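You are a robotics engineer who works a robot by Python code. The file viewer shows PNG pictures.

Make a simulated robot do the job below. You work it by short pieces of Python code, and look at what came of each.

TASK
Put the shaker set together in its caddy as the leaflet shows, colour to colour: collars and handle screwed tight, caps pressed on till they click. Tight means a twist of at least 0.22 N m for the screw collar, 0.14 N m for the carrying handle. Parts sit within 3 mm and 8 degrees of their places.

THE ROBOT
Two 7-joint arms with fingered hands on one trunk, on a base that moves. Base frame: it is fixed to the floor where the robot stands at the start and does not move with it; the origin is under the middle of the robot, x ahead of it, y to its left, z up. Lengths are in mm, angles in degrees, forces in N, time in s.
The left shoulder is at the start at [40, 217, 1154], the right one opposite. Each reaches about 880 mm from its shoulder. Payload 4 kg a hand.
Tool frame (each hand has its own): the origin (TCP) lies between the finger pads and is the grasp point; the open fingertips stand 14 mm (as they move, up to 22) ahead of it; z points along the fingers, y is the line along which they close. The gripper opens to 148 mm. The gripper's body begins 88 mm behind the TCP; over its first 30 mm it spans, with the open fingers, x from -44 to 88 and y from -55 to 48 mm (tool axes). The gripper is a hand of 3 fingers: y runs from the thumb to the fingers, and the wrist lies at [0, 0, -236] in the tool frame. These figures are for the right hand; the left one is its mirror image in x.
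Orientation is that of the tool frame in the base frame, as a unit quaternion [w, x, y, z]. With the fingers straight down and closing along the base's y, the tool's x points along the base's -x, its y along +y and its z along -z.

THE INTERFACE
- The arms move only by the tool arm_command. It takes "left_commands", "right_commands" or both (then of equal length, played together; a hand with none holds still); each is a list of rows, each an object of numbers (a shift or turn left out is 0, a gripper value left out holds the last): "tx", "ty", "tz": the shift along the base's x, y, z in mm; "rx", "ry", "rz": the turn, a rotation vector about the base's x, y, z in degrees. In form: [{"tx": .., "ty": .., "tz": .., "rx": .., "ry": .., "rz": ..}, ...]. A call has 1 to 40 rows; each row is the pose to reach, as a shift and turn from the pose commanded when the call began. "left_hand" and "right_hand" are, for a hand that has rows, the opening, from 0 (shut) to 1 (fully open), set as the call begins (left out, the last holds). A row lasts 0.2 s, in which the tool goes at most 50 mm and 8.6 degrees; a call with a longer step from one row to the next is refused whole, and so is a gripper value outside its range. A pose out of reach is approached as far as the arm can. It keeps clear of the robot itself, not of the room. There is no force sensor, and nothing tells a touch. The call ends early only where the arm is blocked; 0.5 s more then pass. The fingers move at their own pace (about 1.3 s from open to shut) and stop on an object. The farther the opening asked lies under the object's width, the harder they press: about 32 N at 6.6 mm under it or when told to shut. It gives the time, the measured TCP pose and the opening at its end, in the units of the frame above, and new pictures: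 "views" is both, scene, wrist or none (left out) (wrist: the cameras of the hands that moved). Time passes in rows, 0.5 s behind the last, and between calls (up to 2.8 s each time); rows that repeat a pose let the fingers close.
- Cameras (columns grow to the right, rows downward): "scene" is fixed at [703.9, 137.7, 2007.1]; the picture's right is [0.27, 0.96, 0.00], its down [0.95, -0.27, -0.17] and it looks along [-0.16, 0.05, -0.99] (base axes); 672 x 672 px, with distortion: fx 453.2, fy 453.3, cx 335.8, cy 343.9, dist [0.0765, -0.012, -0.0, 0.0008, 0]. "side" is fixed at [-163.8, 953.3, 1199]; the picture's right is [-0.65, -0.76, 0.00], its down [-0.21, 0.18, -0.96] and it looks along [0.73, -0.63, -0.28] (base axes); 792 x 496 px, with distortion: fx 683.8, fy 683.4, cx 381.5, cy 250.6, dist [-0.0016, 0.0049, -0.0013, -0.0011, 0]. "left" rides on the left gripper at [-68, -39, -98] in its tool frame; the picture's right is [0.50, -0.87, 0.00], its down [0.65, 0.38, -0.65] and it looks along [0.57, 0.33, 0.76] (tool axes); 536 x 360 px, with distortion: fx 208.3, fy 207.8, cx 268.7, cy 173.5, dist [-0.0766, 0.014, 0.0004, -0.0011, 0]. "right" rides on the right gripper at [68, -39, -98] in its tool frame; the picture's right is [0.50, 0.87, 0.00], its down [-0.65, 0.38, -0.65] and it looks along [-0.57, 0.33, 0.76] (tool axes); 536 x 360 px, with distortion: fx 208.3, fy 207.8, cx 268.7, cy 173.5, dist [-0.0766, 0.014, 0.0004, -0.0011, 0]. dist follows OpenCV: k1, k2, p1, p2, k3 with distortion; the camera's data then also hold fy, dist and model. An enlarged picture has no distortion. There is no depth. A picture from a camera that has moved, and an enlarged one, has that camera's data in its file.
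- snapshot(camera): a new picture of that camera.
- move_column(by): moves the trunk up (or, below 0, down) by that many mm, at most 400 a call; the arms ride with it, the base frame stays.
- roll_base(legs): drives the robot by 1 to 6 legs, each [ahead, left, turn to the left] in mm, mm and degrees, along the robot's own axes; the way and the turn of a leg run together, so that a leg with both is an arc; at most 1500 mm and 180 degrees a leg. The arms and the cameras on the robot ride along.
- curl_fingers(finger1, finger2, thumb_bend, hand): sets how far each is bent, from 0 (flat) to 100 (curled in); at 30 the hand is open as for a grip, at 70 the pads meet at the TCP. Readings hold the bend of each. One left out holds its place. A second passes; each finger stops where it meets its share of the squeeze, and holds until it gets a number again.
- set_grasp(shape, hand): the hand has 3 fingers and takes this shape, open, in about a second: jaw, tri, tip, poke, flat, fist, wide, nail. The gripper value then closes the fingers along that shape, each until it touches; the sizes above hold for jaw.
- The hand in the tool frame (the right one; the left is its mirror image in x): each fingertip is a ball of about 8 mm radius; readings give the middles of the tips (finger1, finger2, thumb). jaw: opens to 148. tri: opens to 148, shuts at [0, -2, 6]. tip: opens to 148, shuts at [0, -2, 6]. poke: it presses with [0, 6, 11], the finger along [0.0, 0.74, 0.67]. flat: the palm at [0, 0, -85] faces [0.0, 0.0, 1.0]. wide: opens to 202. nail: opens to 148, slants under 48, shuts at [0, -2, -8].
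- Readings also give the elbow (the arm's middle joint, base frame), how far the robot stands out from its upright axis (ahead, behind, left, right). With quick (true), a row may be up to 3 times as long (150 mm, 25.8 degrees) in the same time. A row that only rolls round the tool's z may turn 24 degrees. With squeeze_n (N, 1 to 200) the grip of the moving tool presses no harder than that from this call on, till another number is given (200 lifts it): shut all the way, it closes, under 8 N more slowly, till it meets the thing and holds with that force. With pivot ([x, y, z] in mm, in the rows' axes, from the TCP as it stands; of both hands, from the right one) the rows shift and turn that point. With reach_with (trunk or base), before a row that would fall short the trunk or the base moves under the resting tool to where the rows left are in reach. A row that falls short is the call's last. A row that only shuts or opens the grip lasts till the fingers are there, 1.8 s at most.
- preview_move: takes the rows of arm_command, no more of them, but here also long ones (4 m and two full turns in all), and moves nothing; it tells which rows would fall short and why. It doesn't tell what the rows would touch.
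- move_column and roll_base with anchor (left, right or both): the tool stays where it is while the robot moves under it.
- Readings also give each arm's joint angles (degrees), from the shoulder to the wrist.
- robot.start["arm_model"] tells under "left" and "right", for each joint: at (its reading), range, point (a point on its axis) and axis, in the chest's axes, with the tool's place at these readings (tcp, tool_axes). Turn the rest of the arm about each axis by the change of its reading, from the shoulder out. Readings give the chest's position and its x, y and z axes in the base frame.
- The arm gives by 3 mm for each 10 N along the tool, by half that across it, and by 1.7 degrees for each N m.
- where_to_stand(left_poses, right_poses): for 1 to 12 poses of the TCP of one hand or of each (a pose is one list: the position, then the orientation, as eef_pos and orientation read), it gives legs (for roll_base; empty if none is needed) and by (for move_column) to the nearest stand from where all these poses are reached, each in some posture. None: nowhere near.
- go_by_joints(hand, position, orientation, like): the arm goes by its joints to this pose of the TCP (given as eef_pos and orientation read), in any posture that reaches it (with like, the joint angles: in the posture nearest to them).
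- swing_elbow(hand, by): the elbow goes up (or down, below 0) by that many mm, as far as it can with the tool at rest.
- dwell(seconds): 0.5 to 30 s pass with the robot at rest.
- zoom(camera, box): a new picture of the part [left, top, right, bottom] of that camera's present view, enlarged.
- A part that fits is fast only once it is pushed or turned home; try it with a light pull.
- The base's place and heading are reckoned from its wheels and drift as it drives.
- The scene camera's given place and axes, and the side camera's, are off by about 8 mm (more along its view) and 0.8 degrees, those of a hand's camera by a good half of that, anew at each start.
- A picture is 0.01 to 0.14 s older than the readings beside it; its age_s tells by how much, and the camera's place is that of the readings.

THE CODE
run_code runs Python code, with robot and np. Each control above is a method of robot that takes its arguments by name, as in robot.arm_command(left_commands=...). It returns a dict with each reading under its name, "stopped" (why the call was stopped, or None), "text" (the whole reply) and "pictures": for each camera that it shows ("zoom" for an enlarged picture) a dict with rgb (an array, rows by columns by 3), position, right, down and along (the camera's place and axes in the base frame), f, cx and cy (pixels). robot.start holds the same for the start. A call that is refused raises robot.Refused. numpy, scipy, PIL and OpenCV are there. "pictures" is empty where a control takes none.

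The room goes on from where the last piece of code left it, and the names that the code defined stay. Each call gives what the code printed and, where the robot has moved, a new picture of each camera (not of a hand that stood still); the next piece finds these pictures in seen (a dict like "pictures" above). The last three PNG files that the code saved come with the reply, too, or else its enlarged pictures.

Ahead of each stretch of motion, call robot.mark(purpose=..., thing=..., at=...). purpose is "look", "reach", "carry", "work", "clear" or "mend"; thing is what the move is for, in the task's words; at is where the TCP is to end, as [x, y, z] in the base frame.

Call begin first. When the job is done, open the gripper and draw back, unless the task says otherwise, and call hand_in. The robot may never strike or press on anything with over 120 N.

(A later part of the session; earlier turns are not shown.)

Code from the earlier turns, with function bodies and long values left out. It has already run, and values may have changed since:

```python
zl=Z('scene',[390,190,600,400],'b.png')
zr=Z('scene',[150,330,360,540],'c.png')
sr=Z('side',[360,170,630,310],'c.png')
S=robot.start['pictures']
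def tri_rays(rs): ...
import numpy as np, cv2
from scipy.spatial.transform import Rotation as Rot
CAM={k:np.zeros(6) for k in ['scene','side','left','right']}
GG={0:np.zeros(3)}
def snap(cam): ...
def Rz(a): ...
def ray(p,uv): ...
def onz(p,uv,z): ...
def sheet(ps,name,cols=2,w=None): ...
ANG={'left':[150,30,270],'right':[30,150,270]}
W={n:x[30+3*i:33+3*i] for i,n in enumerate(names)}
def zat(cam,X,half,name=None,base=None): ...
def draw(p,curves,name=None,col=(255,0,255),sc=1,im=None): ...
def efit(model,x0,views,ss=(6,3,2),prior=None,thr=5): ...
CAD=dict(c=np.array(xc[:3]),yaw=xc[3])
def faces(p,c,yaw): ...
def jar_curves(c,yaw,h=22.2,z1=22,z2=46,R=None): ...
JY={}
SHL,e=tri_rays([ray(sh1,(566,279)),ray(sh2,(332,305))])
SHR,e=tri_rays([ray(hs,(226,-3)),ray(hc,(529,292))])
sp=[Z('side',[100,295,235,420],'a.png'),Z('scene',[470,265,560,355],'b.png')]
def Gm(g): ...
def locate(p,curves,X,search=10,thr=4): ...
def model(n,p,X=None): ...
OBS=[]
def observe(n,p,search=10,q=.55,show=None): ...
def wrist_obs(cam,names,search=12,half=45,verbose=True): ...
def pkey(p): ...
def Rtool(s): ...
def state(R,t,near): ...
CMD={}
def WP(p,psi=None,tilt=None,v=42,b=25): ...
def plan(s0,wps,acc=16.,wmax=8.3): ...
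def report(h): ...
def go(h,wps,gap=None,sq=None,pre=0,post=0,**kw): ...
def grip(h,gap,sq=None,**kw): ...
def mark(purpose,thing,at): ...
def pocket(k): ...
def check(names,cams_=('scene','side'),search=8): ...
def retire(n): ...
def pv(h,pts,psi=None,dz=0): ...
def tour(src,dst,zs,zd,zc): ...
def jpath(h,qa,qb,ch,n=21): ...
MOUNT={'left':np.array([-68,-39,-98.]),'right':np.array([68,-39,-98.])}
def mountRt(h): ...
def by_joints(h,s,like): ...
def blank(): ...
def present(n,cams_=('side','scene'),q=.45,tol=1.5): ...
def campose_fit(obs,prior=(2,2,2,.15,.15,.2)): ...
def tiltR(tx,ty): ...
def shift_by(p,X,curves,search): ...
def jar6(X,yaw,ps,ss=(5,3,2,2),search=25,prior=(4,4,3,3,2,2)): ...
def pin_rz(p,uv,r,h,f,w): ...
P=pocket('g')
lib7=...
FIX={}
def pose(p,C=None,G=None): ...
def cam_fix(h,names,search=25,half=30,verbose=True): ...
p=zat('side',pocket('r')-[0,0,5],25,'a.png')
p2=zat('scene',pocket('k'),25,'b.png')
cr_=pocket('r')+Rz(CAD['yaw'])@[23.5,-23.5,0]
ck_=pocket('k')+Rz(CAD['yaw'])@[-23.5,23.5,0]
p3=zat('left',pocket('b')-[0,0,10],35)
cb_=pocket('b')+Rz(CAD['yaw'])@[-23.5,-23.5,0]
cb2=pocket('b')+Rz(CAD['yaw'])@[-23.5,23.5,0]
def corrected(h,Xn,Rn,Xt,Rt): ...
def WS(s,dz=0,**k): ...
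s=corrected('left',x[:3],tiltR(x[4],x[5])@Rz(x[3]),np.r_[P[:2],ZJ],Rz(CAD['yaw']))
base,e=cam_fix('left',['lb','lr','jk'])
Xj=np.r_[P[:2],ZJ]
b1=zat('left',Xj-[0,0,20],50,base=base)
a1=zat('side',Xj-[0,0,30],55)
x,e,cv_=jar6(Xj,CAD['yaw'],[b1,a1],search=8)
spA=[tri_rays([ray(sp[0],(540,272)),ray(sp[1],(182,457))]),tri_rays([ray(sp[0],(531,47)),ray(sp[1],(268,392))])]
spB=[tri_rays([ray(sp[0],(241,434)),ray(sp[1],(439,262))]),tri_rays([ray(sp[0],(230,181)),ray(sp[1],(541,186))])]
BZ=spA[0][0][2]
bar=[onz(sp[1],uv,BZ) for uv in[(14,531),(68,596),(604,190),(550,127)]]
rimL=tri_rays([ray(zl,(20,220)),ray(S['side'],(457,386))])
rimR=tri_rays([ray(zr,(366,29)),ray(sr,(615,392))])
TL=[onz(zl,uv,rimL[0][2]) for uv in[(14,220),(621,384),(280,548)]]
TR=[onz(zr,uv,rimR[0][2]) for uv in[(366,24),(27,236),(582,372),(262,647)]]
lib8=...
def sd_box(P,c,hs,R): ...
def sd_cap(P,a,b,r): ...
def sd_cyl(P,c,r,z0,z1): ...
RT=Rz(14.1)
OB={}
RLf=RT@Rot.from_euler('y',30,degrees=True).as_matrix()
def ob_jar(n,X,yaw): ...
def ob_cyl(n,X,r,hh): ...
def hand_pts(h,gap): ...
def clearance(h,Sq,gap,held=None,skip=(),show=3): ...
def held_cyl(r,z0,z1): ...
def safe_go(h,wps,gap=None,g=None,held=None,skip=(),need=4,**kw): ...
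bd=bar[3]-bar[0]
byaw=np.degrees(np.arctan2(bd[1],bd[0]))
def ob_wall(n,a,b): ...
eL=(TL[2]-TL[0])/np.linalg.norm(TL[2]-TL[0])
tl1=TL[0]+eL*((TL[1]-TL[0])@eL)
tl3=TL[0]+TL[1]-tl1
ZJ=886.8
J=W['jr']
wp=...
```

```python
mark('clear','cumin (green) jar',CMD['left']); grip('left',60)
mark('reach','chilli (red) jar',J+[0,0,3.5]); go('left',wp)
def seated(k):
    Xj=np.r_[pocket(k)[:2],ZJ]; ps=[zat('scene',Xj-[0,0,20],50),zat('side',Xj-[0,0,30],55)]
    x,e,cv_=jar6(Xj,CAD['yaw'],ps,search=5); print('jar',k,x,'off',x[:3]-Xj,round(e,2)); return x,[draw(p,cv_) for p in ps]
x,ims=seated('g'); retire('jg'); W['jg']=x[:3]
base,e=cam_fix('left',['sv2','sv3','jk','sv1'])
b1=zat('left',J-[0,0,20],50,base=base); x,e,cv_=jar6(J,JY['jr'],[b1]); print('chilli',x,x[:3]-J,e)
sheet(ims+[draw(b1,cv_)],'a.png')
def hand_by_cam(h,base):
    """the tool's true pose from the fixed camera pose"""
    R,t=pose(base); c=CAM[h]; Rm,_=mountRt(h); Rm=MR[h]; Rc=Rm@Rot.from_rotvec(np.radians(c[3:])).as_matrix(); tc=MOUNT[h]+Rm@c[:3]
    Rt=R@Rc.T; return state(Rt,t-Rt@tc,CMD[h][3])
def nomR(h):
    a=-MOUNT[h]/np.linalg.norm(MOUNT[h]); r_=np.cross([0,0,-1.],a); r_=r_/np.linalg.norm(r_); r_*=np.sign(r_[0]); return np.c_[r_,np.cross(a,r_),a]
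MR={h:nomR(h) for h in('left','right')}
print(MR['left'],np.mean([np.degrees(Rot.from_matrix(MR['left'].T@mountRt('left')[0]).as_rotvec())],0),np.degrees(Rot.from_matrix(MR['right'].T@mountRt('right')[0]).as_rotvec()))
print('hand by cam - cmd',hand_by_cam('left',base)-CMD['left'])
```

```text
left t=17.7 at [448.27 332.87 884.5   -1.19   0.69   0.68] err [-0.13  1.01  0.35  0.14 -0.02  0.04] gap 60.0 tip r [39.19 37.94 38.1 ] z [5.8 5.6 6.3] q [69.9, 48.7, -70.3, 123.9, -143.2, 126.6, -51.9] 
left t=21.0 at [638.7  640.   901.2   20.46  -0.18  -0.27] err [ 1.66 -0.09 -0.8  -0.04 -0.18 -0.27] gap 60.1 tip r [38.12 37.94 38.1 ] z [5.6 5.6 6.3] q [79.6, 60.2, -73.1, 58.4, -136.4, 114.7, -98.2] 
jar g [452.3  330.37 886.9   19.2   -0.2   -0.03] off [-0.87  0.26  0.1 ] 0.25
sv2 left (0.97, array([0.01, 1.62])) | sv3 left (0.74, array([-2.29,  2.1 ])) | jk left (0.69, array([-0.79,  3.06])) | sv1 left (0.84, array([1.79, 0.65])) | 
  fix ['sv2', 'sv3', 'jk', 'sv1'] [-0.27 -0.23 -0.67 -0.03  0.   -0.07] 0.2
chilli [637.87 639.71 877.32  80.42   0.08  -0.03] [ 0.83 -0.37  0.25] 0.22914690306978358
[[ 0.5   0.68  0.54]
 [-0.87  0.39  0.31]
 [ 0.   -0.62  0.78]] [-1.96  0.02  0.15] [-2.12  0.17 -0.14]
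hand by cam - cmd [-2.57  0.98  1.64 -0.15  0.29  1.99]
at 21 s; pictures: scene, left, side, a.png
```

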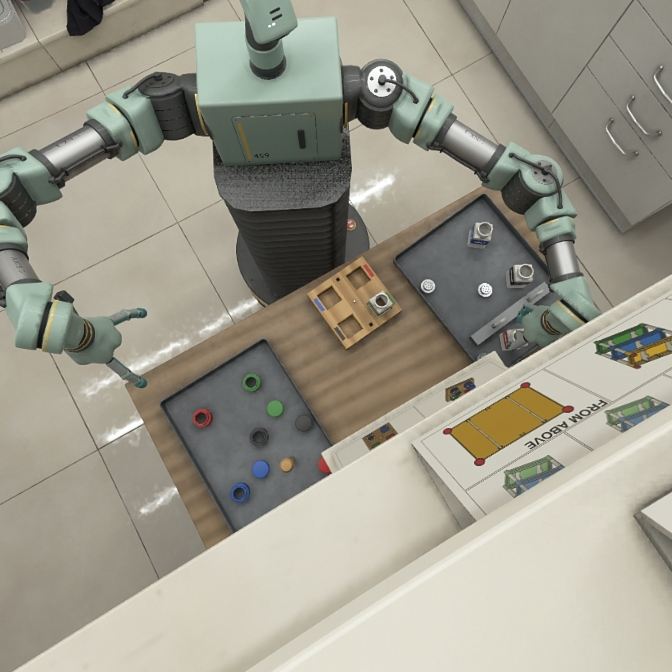

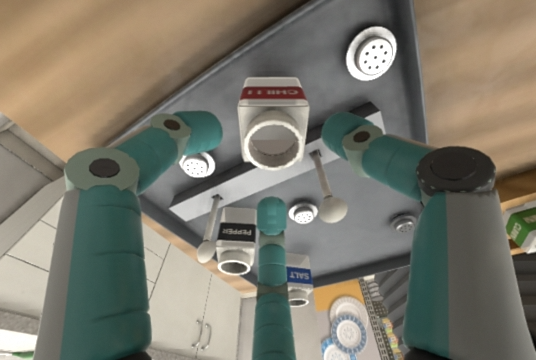

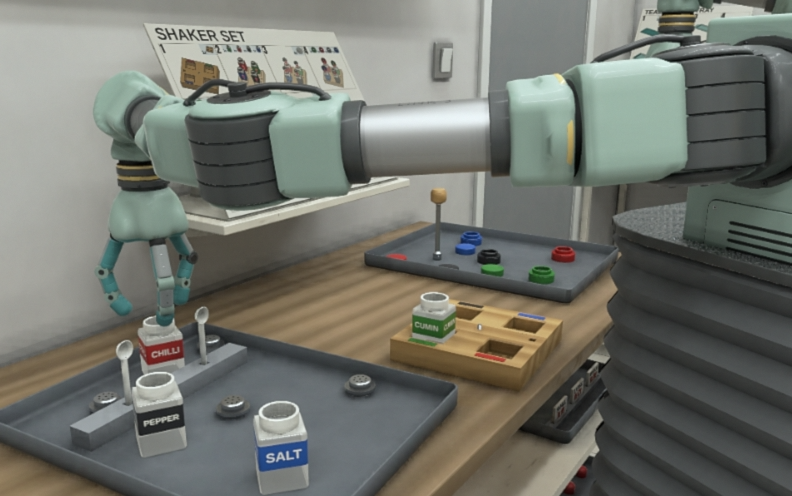

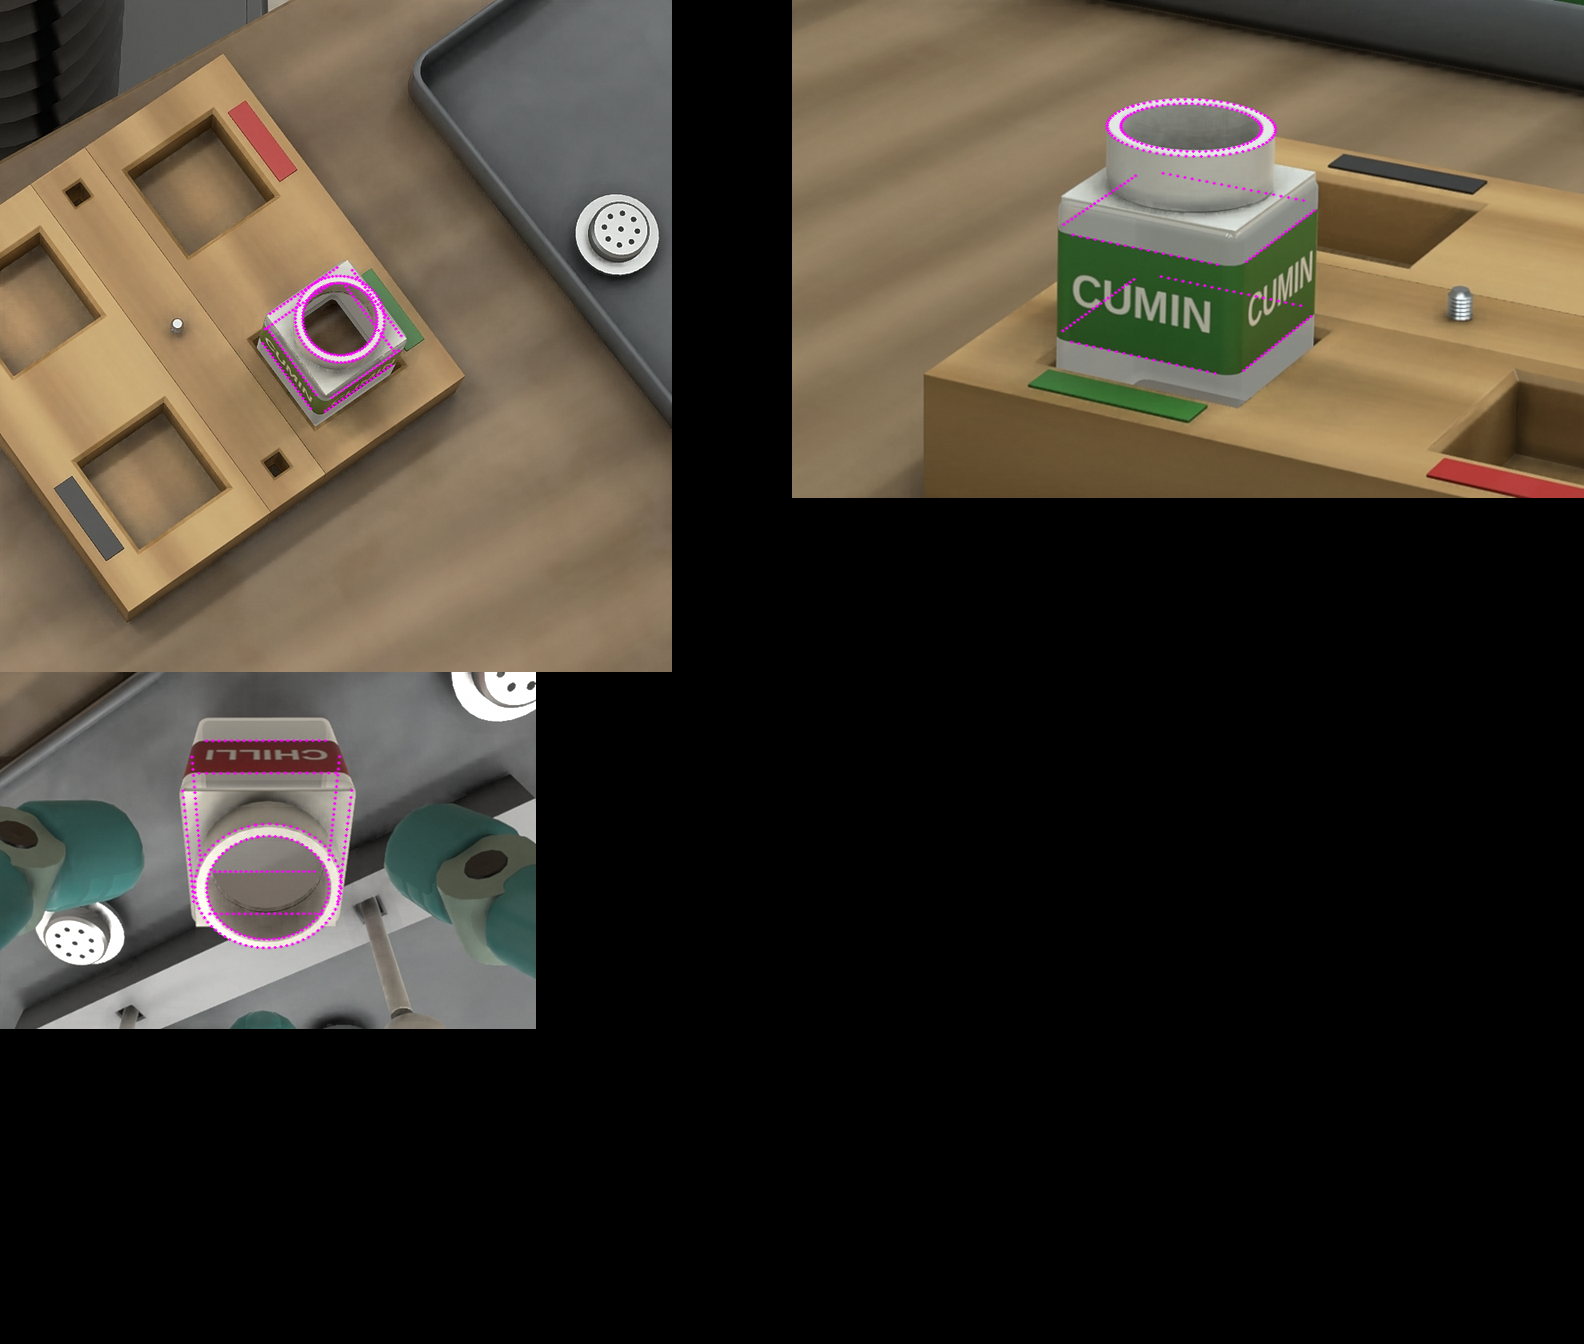

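```python
for h in MR: MR[h]=nomR(h)@Rot.from_euler('x',-2.04,degrees=True).as_matrix()
off=hand_by_cam('left',base)-CMD['left']; print('hand by cam - cmd',off)
W['sv4'][2]=820.6; p=zat('left',W['sv4'],30,base=base); L=observe('sv4',p,30); print(L); W['sv4']=onz(p,L[0],820.6); print(W['sv4'])
spw1=zat('left',spA[1][0]-[0,0,30],45,base=base); spw1b=zat('left',spA[1][0]-[0,0,8],15,base=base); spw2=zat('left',spB[1][0]-[0,0,30],45,base=base)
sheet([spw1,spw1b,spw2,draw(p,model('sv4',p))],'b.png')
Jn=(x[:3]+J)/2; tgt=Jn-[off[0]*.6,off[1]*.6,0]
safe_go('left',[WP([tgt[0],tgt[1],880.5],v=14)],g=60,skip=['jr'])
r=grip('left',0,sq=18); retire('jr'); OB.pop('jr')
b1=zat('left',J-[0,0,20],50); x,e,cv_=jar6(J,JY['jr'],[b1]); hb=hand_by_cam('left',b1); inh=Rtool(hb).T@(x[:3]-hb[:3]); print('in hand',inh,x[3]-hb[3],x[4:]-hb[4:])
draw(b1,cv_,'a.png')
assert np.hypot(*inh[:2])<4
P=pocket('r'); psi=20.5+(CAD['yaw']+90-JY['jr']); T=np.r_[P[:2],917]-Rtool([0,0,0,psi,0,0])@inh
HJ=held_cyl(31,3,77)
mark('carry','chilli (red) jar',T-[0,0,30])
safe_go('left',[WP([tgt[0],tgt[1],993],psi=20.5,b=25),WP([T[0]+10,T[1]+25,985],psi=psi,b=45),WP([T[0],T[1],945],b=10,v=30),WP(T,v=20)],g=38,held=HJ,skip=['bar'])
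```

```text
hand by cam - cmd [ 0.82  0.42 -1.21 -0.15 -0.05 -0.02]
(array([248.03, 171.88]), np.float64(0.5763888888888888), array([ -6.28, -17.42]))
[667.42 557.77 820.6 ]
  clear [(20.3, 'spoonA', 'f1.1', np.float64(1.8)), (41.3, 'bar', 'f1.0', np.float64(2.0)), (44.0, 'rimL1', 'f0.0', np.float64(2.0))]
left t=22.0 at [638.6  640.7  881.1   20.46  -0.21  -0.15] err [ 1.64  1.05  0.6  -0.04 -0.21 -0.15] gap 60.1 tip r [38.12 37.94 38.1 ] z [5.6 5.6 6.3] q [76.7, 60.0, -72.1, 58.3, -135.3, 111.6, -96.7] 
left t=23.8 at [638.7  640.7  880.8   20.46  -0.21  -0.15] err [ 1.74  1.05  0.3  -0.04 -0.21 -0.15] gap 32.6 tip r [23.57 25.78 22.5 ] z [5.7 5.5 6.1] q [76.7, 60.0, -72.1, 58.2, -135.2, 111.6, -96.8] 
in hand [0.3  0.3  2.43] 59.63103050932125 [ 0.94 -0.28]
  clear [(9.9, 'caddy', 'held', np.float64(18.0)), (11.0, 'spoonA', 'held', np.float64(6.5)), (19.8, 'rimL1', 'held', np.float64(0.0))]
left t=27.9 at [361.92 297.56 919.7   49.36   0.06   0.15] err [-1.12 -0.71  0.27 -0.03  0.06  0.15] gap 33.8 tip r [23.06 25.78 23.1 ] z [5.  5.5 4.9] q [72.8, 42.1, -68.7, 140.2, -140.8, 134.0, 17.2]
at 28 s; pictures: scene, left, side, b.png, a.png
```

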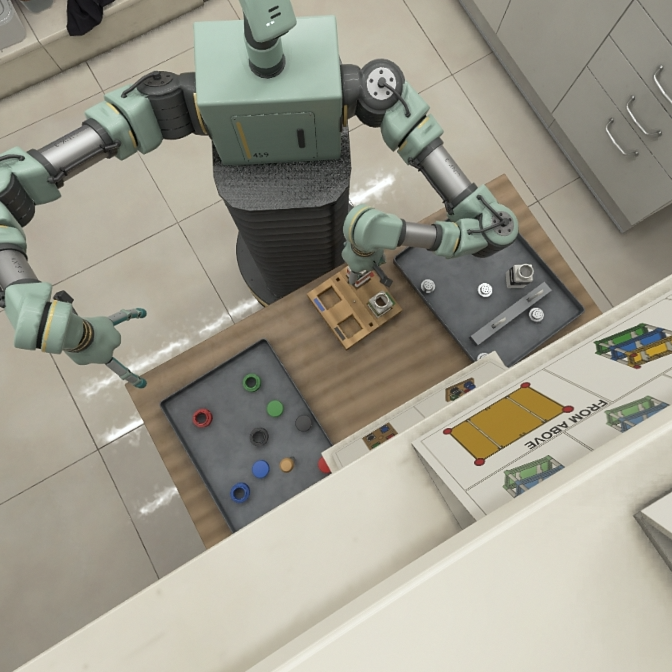

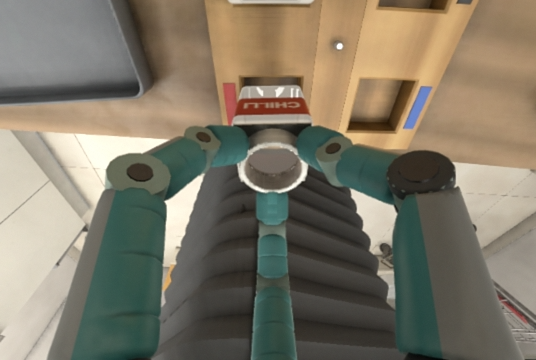

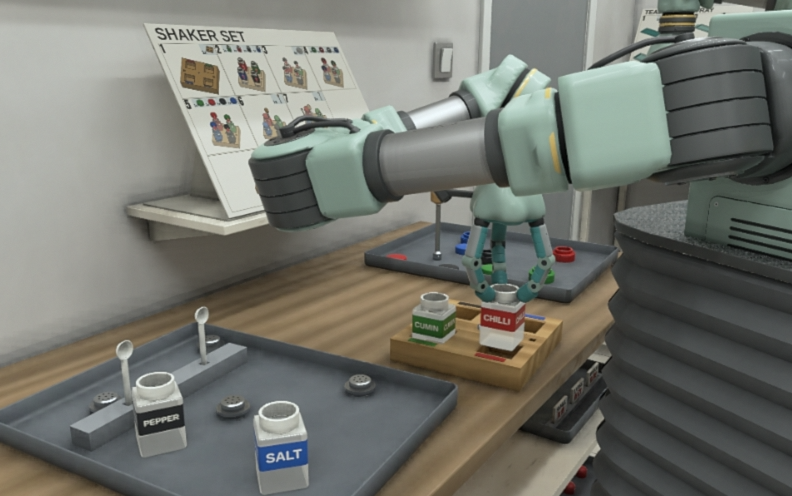

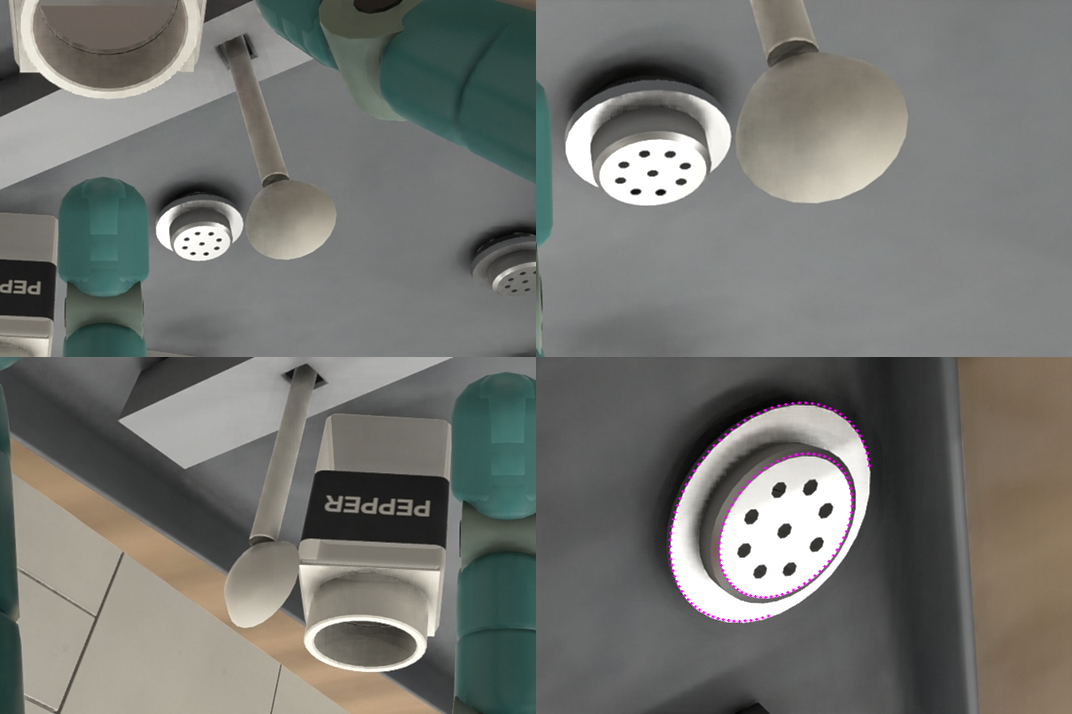

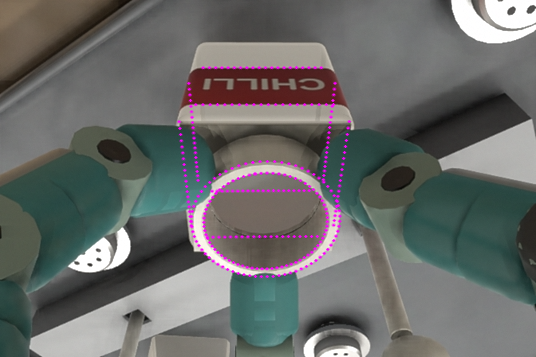

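```python
def held_jar(k,z,feats,side=True):
    base,e=cam_fix('left',feats,verbose=False)
    Xj=np.r_[pocket(k)[:2],z]; ps=[zat('left',Xj-[0,0,20],50,base=base)]+([zat('side',Xj-[0,0,35],55)] if side else [])
    x,e,cv_=jar6(Xj,CAD['yaw'],ps); print('  held jar',x,'off',x[:2]-Xj[:2],round(e,2),'hand-cmd',hand_by_cam('left',base)-CMD['left']); return x,e,[draw(p,cv_) for p in ps]
def jar_insert(k,x):
    P=pocket(k); s=corrected('left',x[:3],tiltR(x[4],x[5])@Rz(x[3]),np.r_[P[:2],ZJ],Rz(CAD['yaw'])); print('  to',s)
    go('left',[WS(s,23,v=10,b=3),WS(s,13,v=6,b=3),WS(s,-0.5,v=9)])
x,e,ims=held_jar('r',917,['lb','lr','lk'])
sheet(ims,'a.png')
assert e<.4 and np.hypot(*(x[:2]-pocket('r')[:2]))<4 and np.abs(x[4:]).max()<3
jar_insert('r',x)
x,e,ims2=held_jar('r',ZJ,['lb','lr','lk']); sheet(ims+ims2,'a.png')
```

```text
fix ['lb', 'lr'] [-0.73 -0.35 -0.28  0.02  0.02  0.12] 0.3
  held jar [361.61 296.96 917.06  20.53   0.36  -0.11] off [-1.   -1.27] 0.49 hand-cmd [-1.04 -0.93 -1.01 -0.1  -0.04  0.38]
Traceback (most recent call last):
  File "code39", line 11, in <module>
    assert e<.4 and np.hypot(*(x[:2]-pocket('r')[:2]))<4 and np.abs(x[4:]).max()<3
           ^^^^^^^^^^^^^^^^^^^^^^^^^^^^^^^^^^^^^^^^^^^^^^^^^^^^^^^^^^^^^^^^^^^^^^^
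AssertionError
at 28 s; pictures: a.png
```

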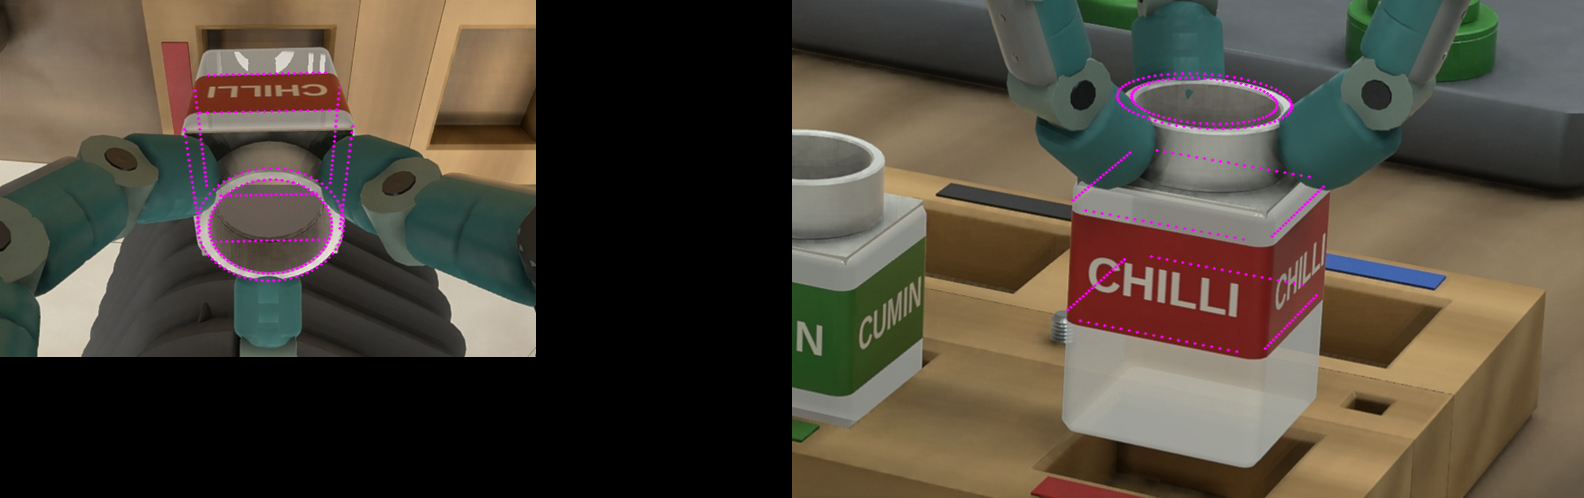

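```python
def jar6(X,yaw,ps,ss=(6,4,2,2),search=25,prior=(4,4,3,3,2,2)):
    X=np.array(X,float); rs=[]
    for p in ps:
        cs=jar_curves(X,yaw,22.8,21.8,47.8); idx=[0,1]+[2+2*i+j for i in faces(p,X-[0,0,35],yaw) for j in (0,1)]
        L=locate(p,[cs[i] for i in idx],X,search)
        if L is not None: rs.append(ray(p,L[0]))
    A=np.eye(3)*.02; b_=A@X
    for o,d in rs: M=np.eye(3)-np.outer(d,d); A=A+M; b_=b_+M@o
    X=np.linalg.solve(A,b_)
    vs=[(p,[0,1]+[2+2*i+j for i in faces(p,X-[0,0,35],yaw) for j in (0,1)]) for p in ps]
    m=lambda x:jar_curves(x[:3],x[3],22.8,21.8,47.8,R=tiltR(x[4],x[5]))
    x,e,k=efit(m,[*X,yaw,0,0],vs,ss=ss,prior=prior); return x,e,m(x)
x,e,ims=held_jar('r',916,['lb','lr','lk'])
sheet(ims,'a.png')
assert e<.4 and np.hypot(*(x[:2]-pocket('r')[:2]))<4 and np.abs(x[4:]).max()<3
jar_insert('r',x)
x,e,ims2=held_jar('r',ZJ,['lb','lr','lk']); sheet(ims+ims2,'a.png')
```

```text
fix ['lb', 'lr'] [-0.73 -0.34 -0.28  0.02  0.02  0.12] 0.3
  held jar [360.77 296.66 915.82  20.46   0.43  -0.17] off [-1.85 -1.58] 0.28 hand-cmd [-1.04 -0.92 -1.01 -0.1  -0.04  0.38]
  to [364.92 299.84 890.39  48.31  -0.43   0.18]
left t=29.7 at [364.71 299.86 890.2   48.59  -0.61   0.23] err [-0.21  0.03  0.31  0.28 -0.18  0.05] gap 33.9 tip r [21.97 25.78 23.1 ] z [4.9 5.5 4.9] q [69.1, 43.4, -71.3, 139.6, -144.1, 130.0, 16.2] 
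no fix
  held jar [362.42 298.77 887.3   18.87   0.11  -0.02] off [-0.2   0.53] 0.27 hand-cmd [-0.22  0.63 -0.45 -0.07 -0.12  0.05]
at 30 s; pictures: scene, left, side, a.png
```

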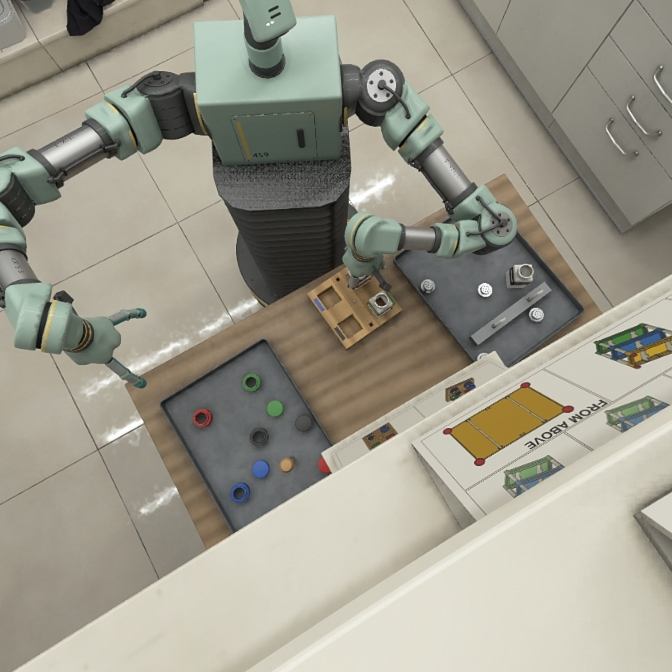

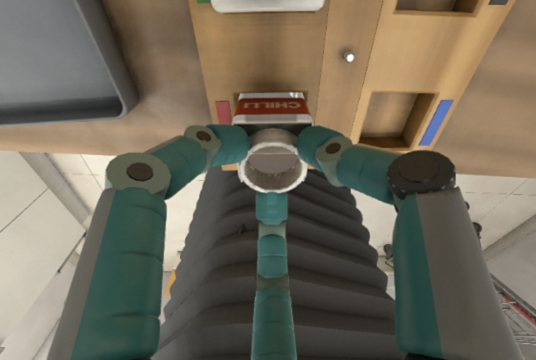

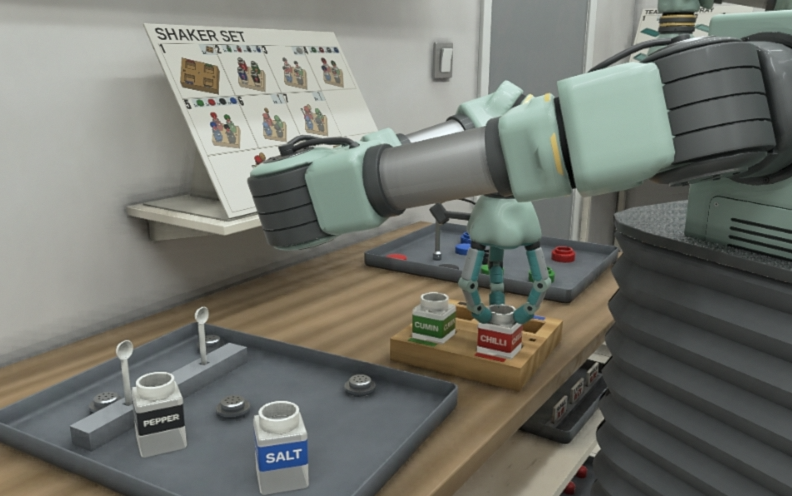

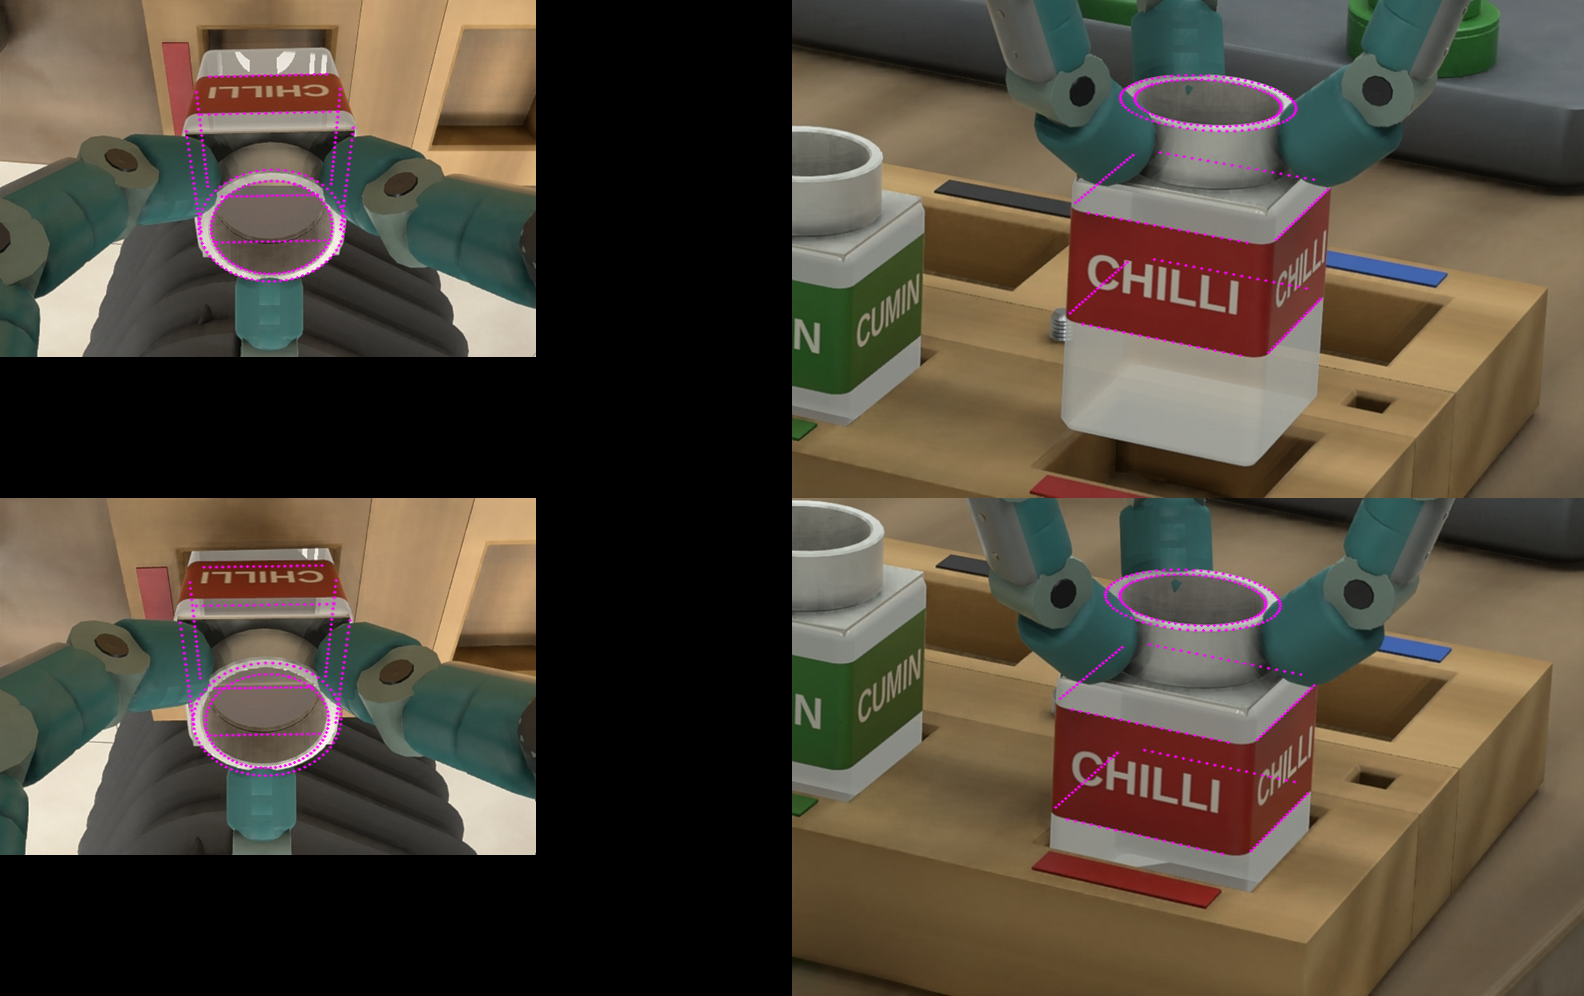

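```python
def release_jar(k,nm):
    mark('clear',nm,CMD['left']); grip('left',60); W['j'+k]=np.r_[pocket(k)[:2],ZJ]; ob_jar('j'+k,W['j'+k],CAD['yaw'])
def reach_jar(k,nm,psi,prev,feats,via=()):
    J=W['j'+k]; mark('reach',nm,J+[0,0,2.5])
    safe_go('left',[WP([*CMD['left'][:2],932],v=30,b=30),*via,WP([J[0],J[1],932],psi=psi,tilt=(0,0),b=25),WP([J[0],J[1],902],v=22)],g=60,skip=['j'+prev])
    x,ims=seated(prev); W['j'+prev]=x[:3]
    base,e=cam_fix('left',feats,verbose=False); off=hand_by_cam('left',base)-CMD['left']; print('  hand-cmd',off)
    b1=zat('left',J-[0,0,20],50,base=base); x,e,cv_=jar6(J,JY['j'+k],[b1]); print('  target',x,x[:3]-J,e); sheet(ims+[draw(b1,cv_)],'b.png')
    assert e<.4 and np.abs(x[:3]-J).max()<2
    return (x[:3]+J)/2-[off[0]*.7,off[1]*.7,off[2]*.7]
def fetch_jar(k,nm,tgt,dpsi,zc,via=()):
    J=W['j'+k]; psi0=CMD['left'][3]
    safe_go('left',[WP(tgt+[0,0,2.6],v=14)],g=60,skip=['j'+k])
    grip('left',0,sq=12); retire('j'+k); OB.pop('j'+k)
    b1=zat('left',J-[0,0,20],50); x,e,cv_=jar6(J,JY['j'+k],[b1]); hb=hand_by_cam('left',b1); inh=Rtool(hb).T@(x[:3]-hb[:3]); print('  in hand',inh,x[3]-hb[3],x[4:]-hb[4:],e)
    draw(b1,cv_,'c.png'); assert np.hypot(*inh[:2])<4
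    P=pocket(k); psi=psi0+dpsi; T=np.r_[P[:2],918]-Rtool([0,0,0,psi,0,0])@inh
    mark('carry',nm,T-[0,0,31])
    safe_go('left',[WP([tgt[0],tgt[1],zc],psi=psi0,b=30),*via,WP([T[0],T[1],zc],psi=psi,b=30),WP(T,v=26)],g=38,held=HJ,skip=['bar'])
release_jar('r','chilli (red) jar')
tgt=reach_jar('k','pepper (black) jar',44.7,'r',['sv1','sv2','sv3','jb'])
fetch_jar('k','pepper (black) jar',tgt,CAD['yaw']+90-JY['jk'],980)
x,e,ims=held_jar('k',917,['lb','lr','lk','jr']); sheet(ims,'a.png')
```

```text
left t=30.9 at [365.21 300.37 889.8   48.59  -0.61   0.23] err [ 0.29  0.53 -0.09  0.28 -0.18  0.05] gap 59.5 tip r [37.77 36.8  38.3 ] z [6.3 5.4 6.1] q [69.1, 43.5, -71.3, 139.6, -144.1, 130.0, 16.2] 
  clear [(17.3, 'jk', 'f2.0', np.float64(15.0)), (30.8, 'spoonB', 'f2.0', np.float64(15.0)), (36.8, 'jg', 'f2.0', np.float64(4.2))]
left t=35.1 at [478.31 710.4  902.4   44.48  -0.21  -0.09] err [-0.22 -1.    0.4  -0.22 -0.21 -0.09] gap 59.9 tip r [37.77 38.23 38.3 ] z [6.3 5.7 6.1] q [65.9, 89.6, -68.7, 92.5, -123.4, 105.2, -63.8] 
jar r [363.37 297.89 886.82  18.89  -0.07  -0.12] off [ 0.76 -0.34  0.02] 0.28
  fix ['jb'] [-0.08 -0.26  0.34 -0.01  0.01  0.01] 0.0
  hand-cmd [-1.15 -0.39 -0.97 -0.32 -0.25  0.15]
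  target [478.86 711.24 876.89  74.84   0.28   0.03] [ 0.33 -0.16 -0.25] 0.251153659473394
  clear [(28.6, 'spoonB', 'f2.1', np.float64(2.0)), (47.7, 'bar', 'f0.0', np.float64(2.0)), (60.0, 'rimL2', 'f0.0', np.float64(2.0))]
left t=35.9 at [480.11 711.31 881.6   44.48  -0.21  -0.09] err [ 0.61 -0.29  1.31 -0.22 -0.21 -0.09] gap 59.9 tip r [37.77 38.23 38.3 ] z [6.3 5.7 6.1] q [63.5, 89.0, -70.1, 91.7, -121.3, 100.1, -61.7] 
left t=37.5 at [480.01 711.71 881.4   44.48  -0.21  -0.09] err [ 0.51  0.11  1.11 -0.22 -0.21 -0.09] gap 35.1 tip r [24.87 24.57 25.3 ] z [5.  5.8 5.6] q [63.5, 89.1, -70.1, 91.7, -121.3, 100.0, -61.6] 
  in hand [-1.41 -0.55  1.88] 31.088382299266357 [0.7  0.53] 0.2547787030679945
  clear [(10.4, 'caddy', 'held', np.float64(19.0)), (16.2, 'jg', 'held', np.float64(12.8)), (21.6, 'spoonB', 'held', np.float64(1.8))]
left t=42.0 at [483.69 235.81 921.4   79.36  -0.23   0.1 ] err [-0.55 -2.46  1.52 -0.04 -0.23  0.1 ] gap 35.2 tip r [24.87 23.66 25.3 ] z [5.  4.6 5.6] q [78.8, 33.2, -74.2, 110.5, -141.1, 127.5, 31.5] 
no fix
  held jar [483.86 236.79 918.48  21.47  -0.     0.66] off [-1.18 -2.76] 0.48 hand-cmd [-0.92 -2.74 -0.02 -0.07 -0.26  0.11]
at 42 s; pictures: scene, left, side, b.png, c.png, a.png
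```

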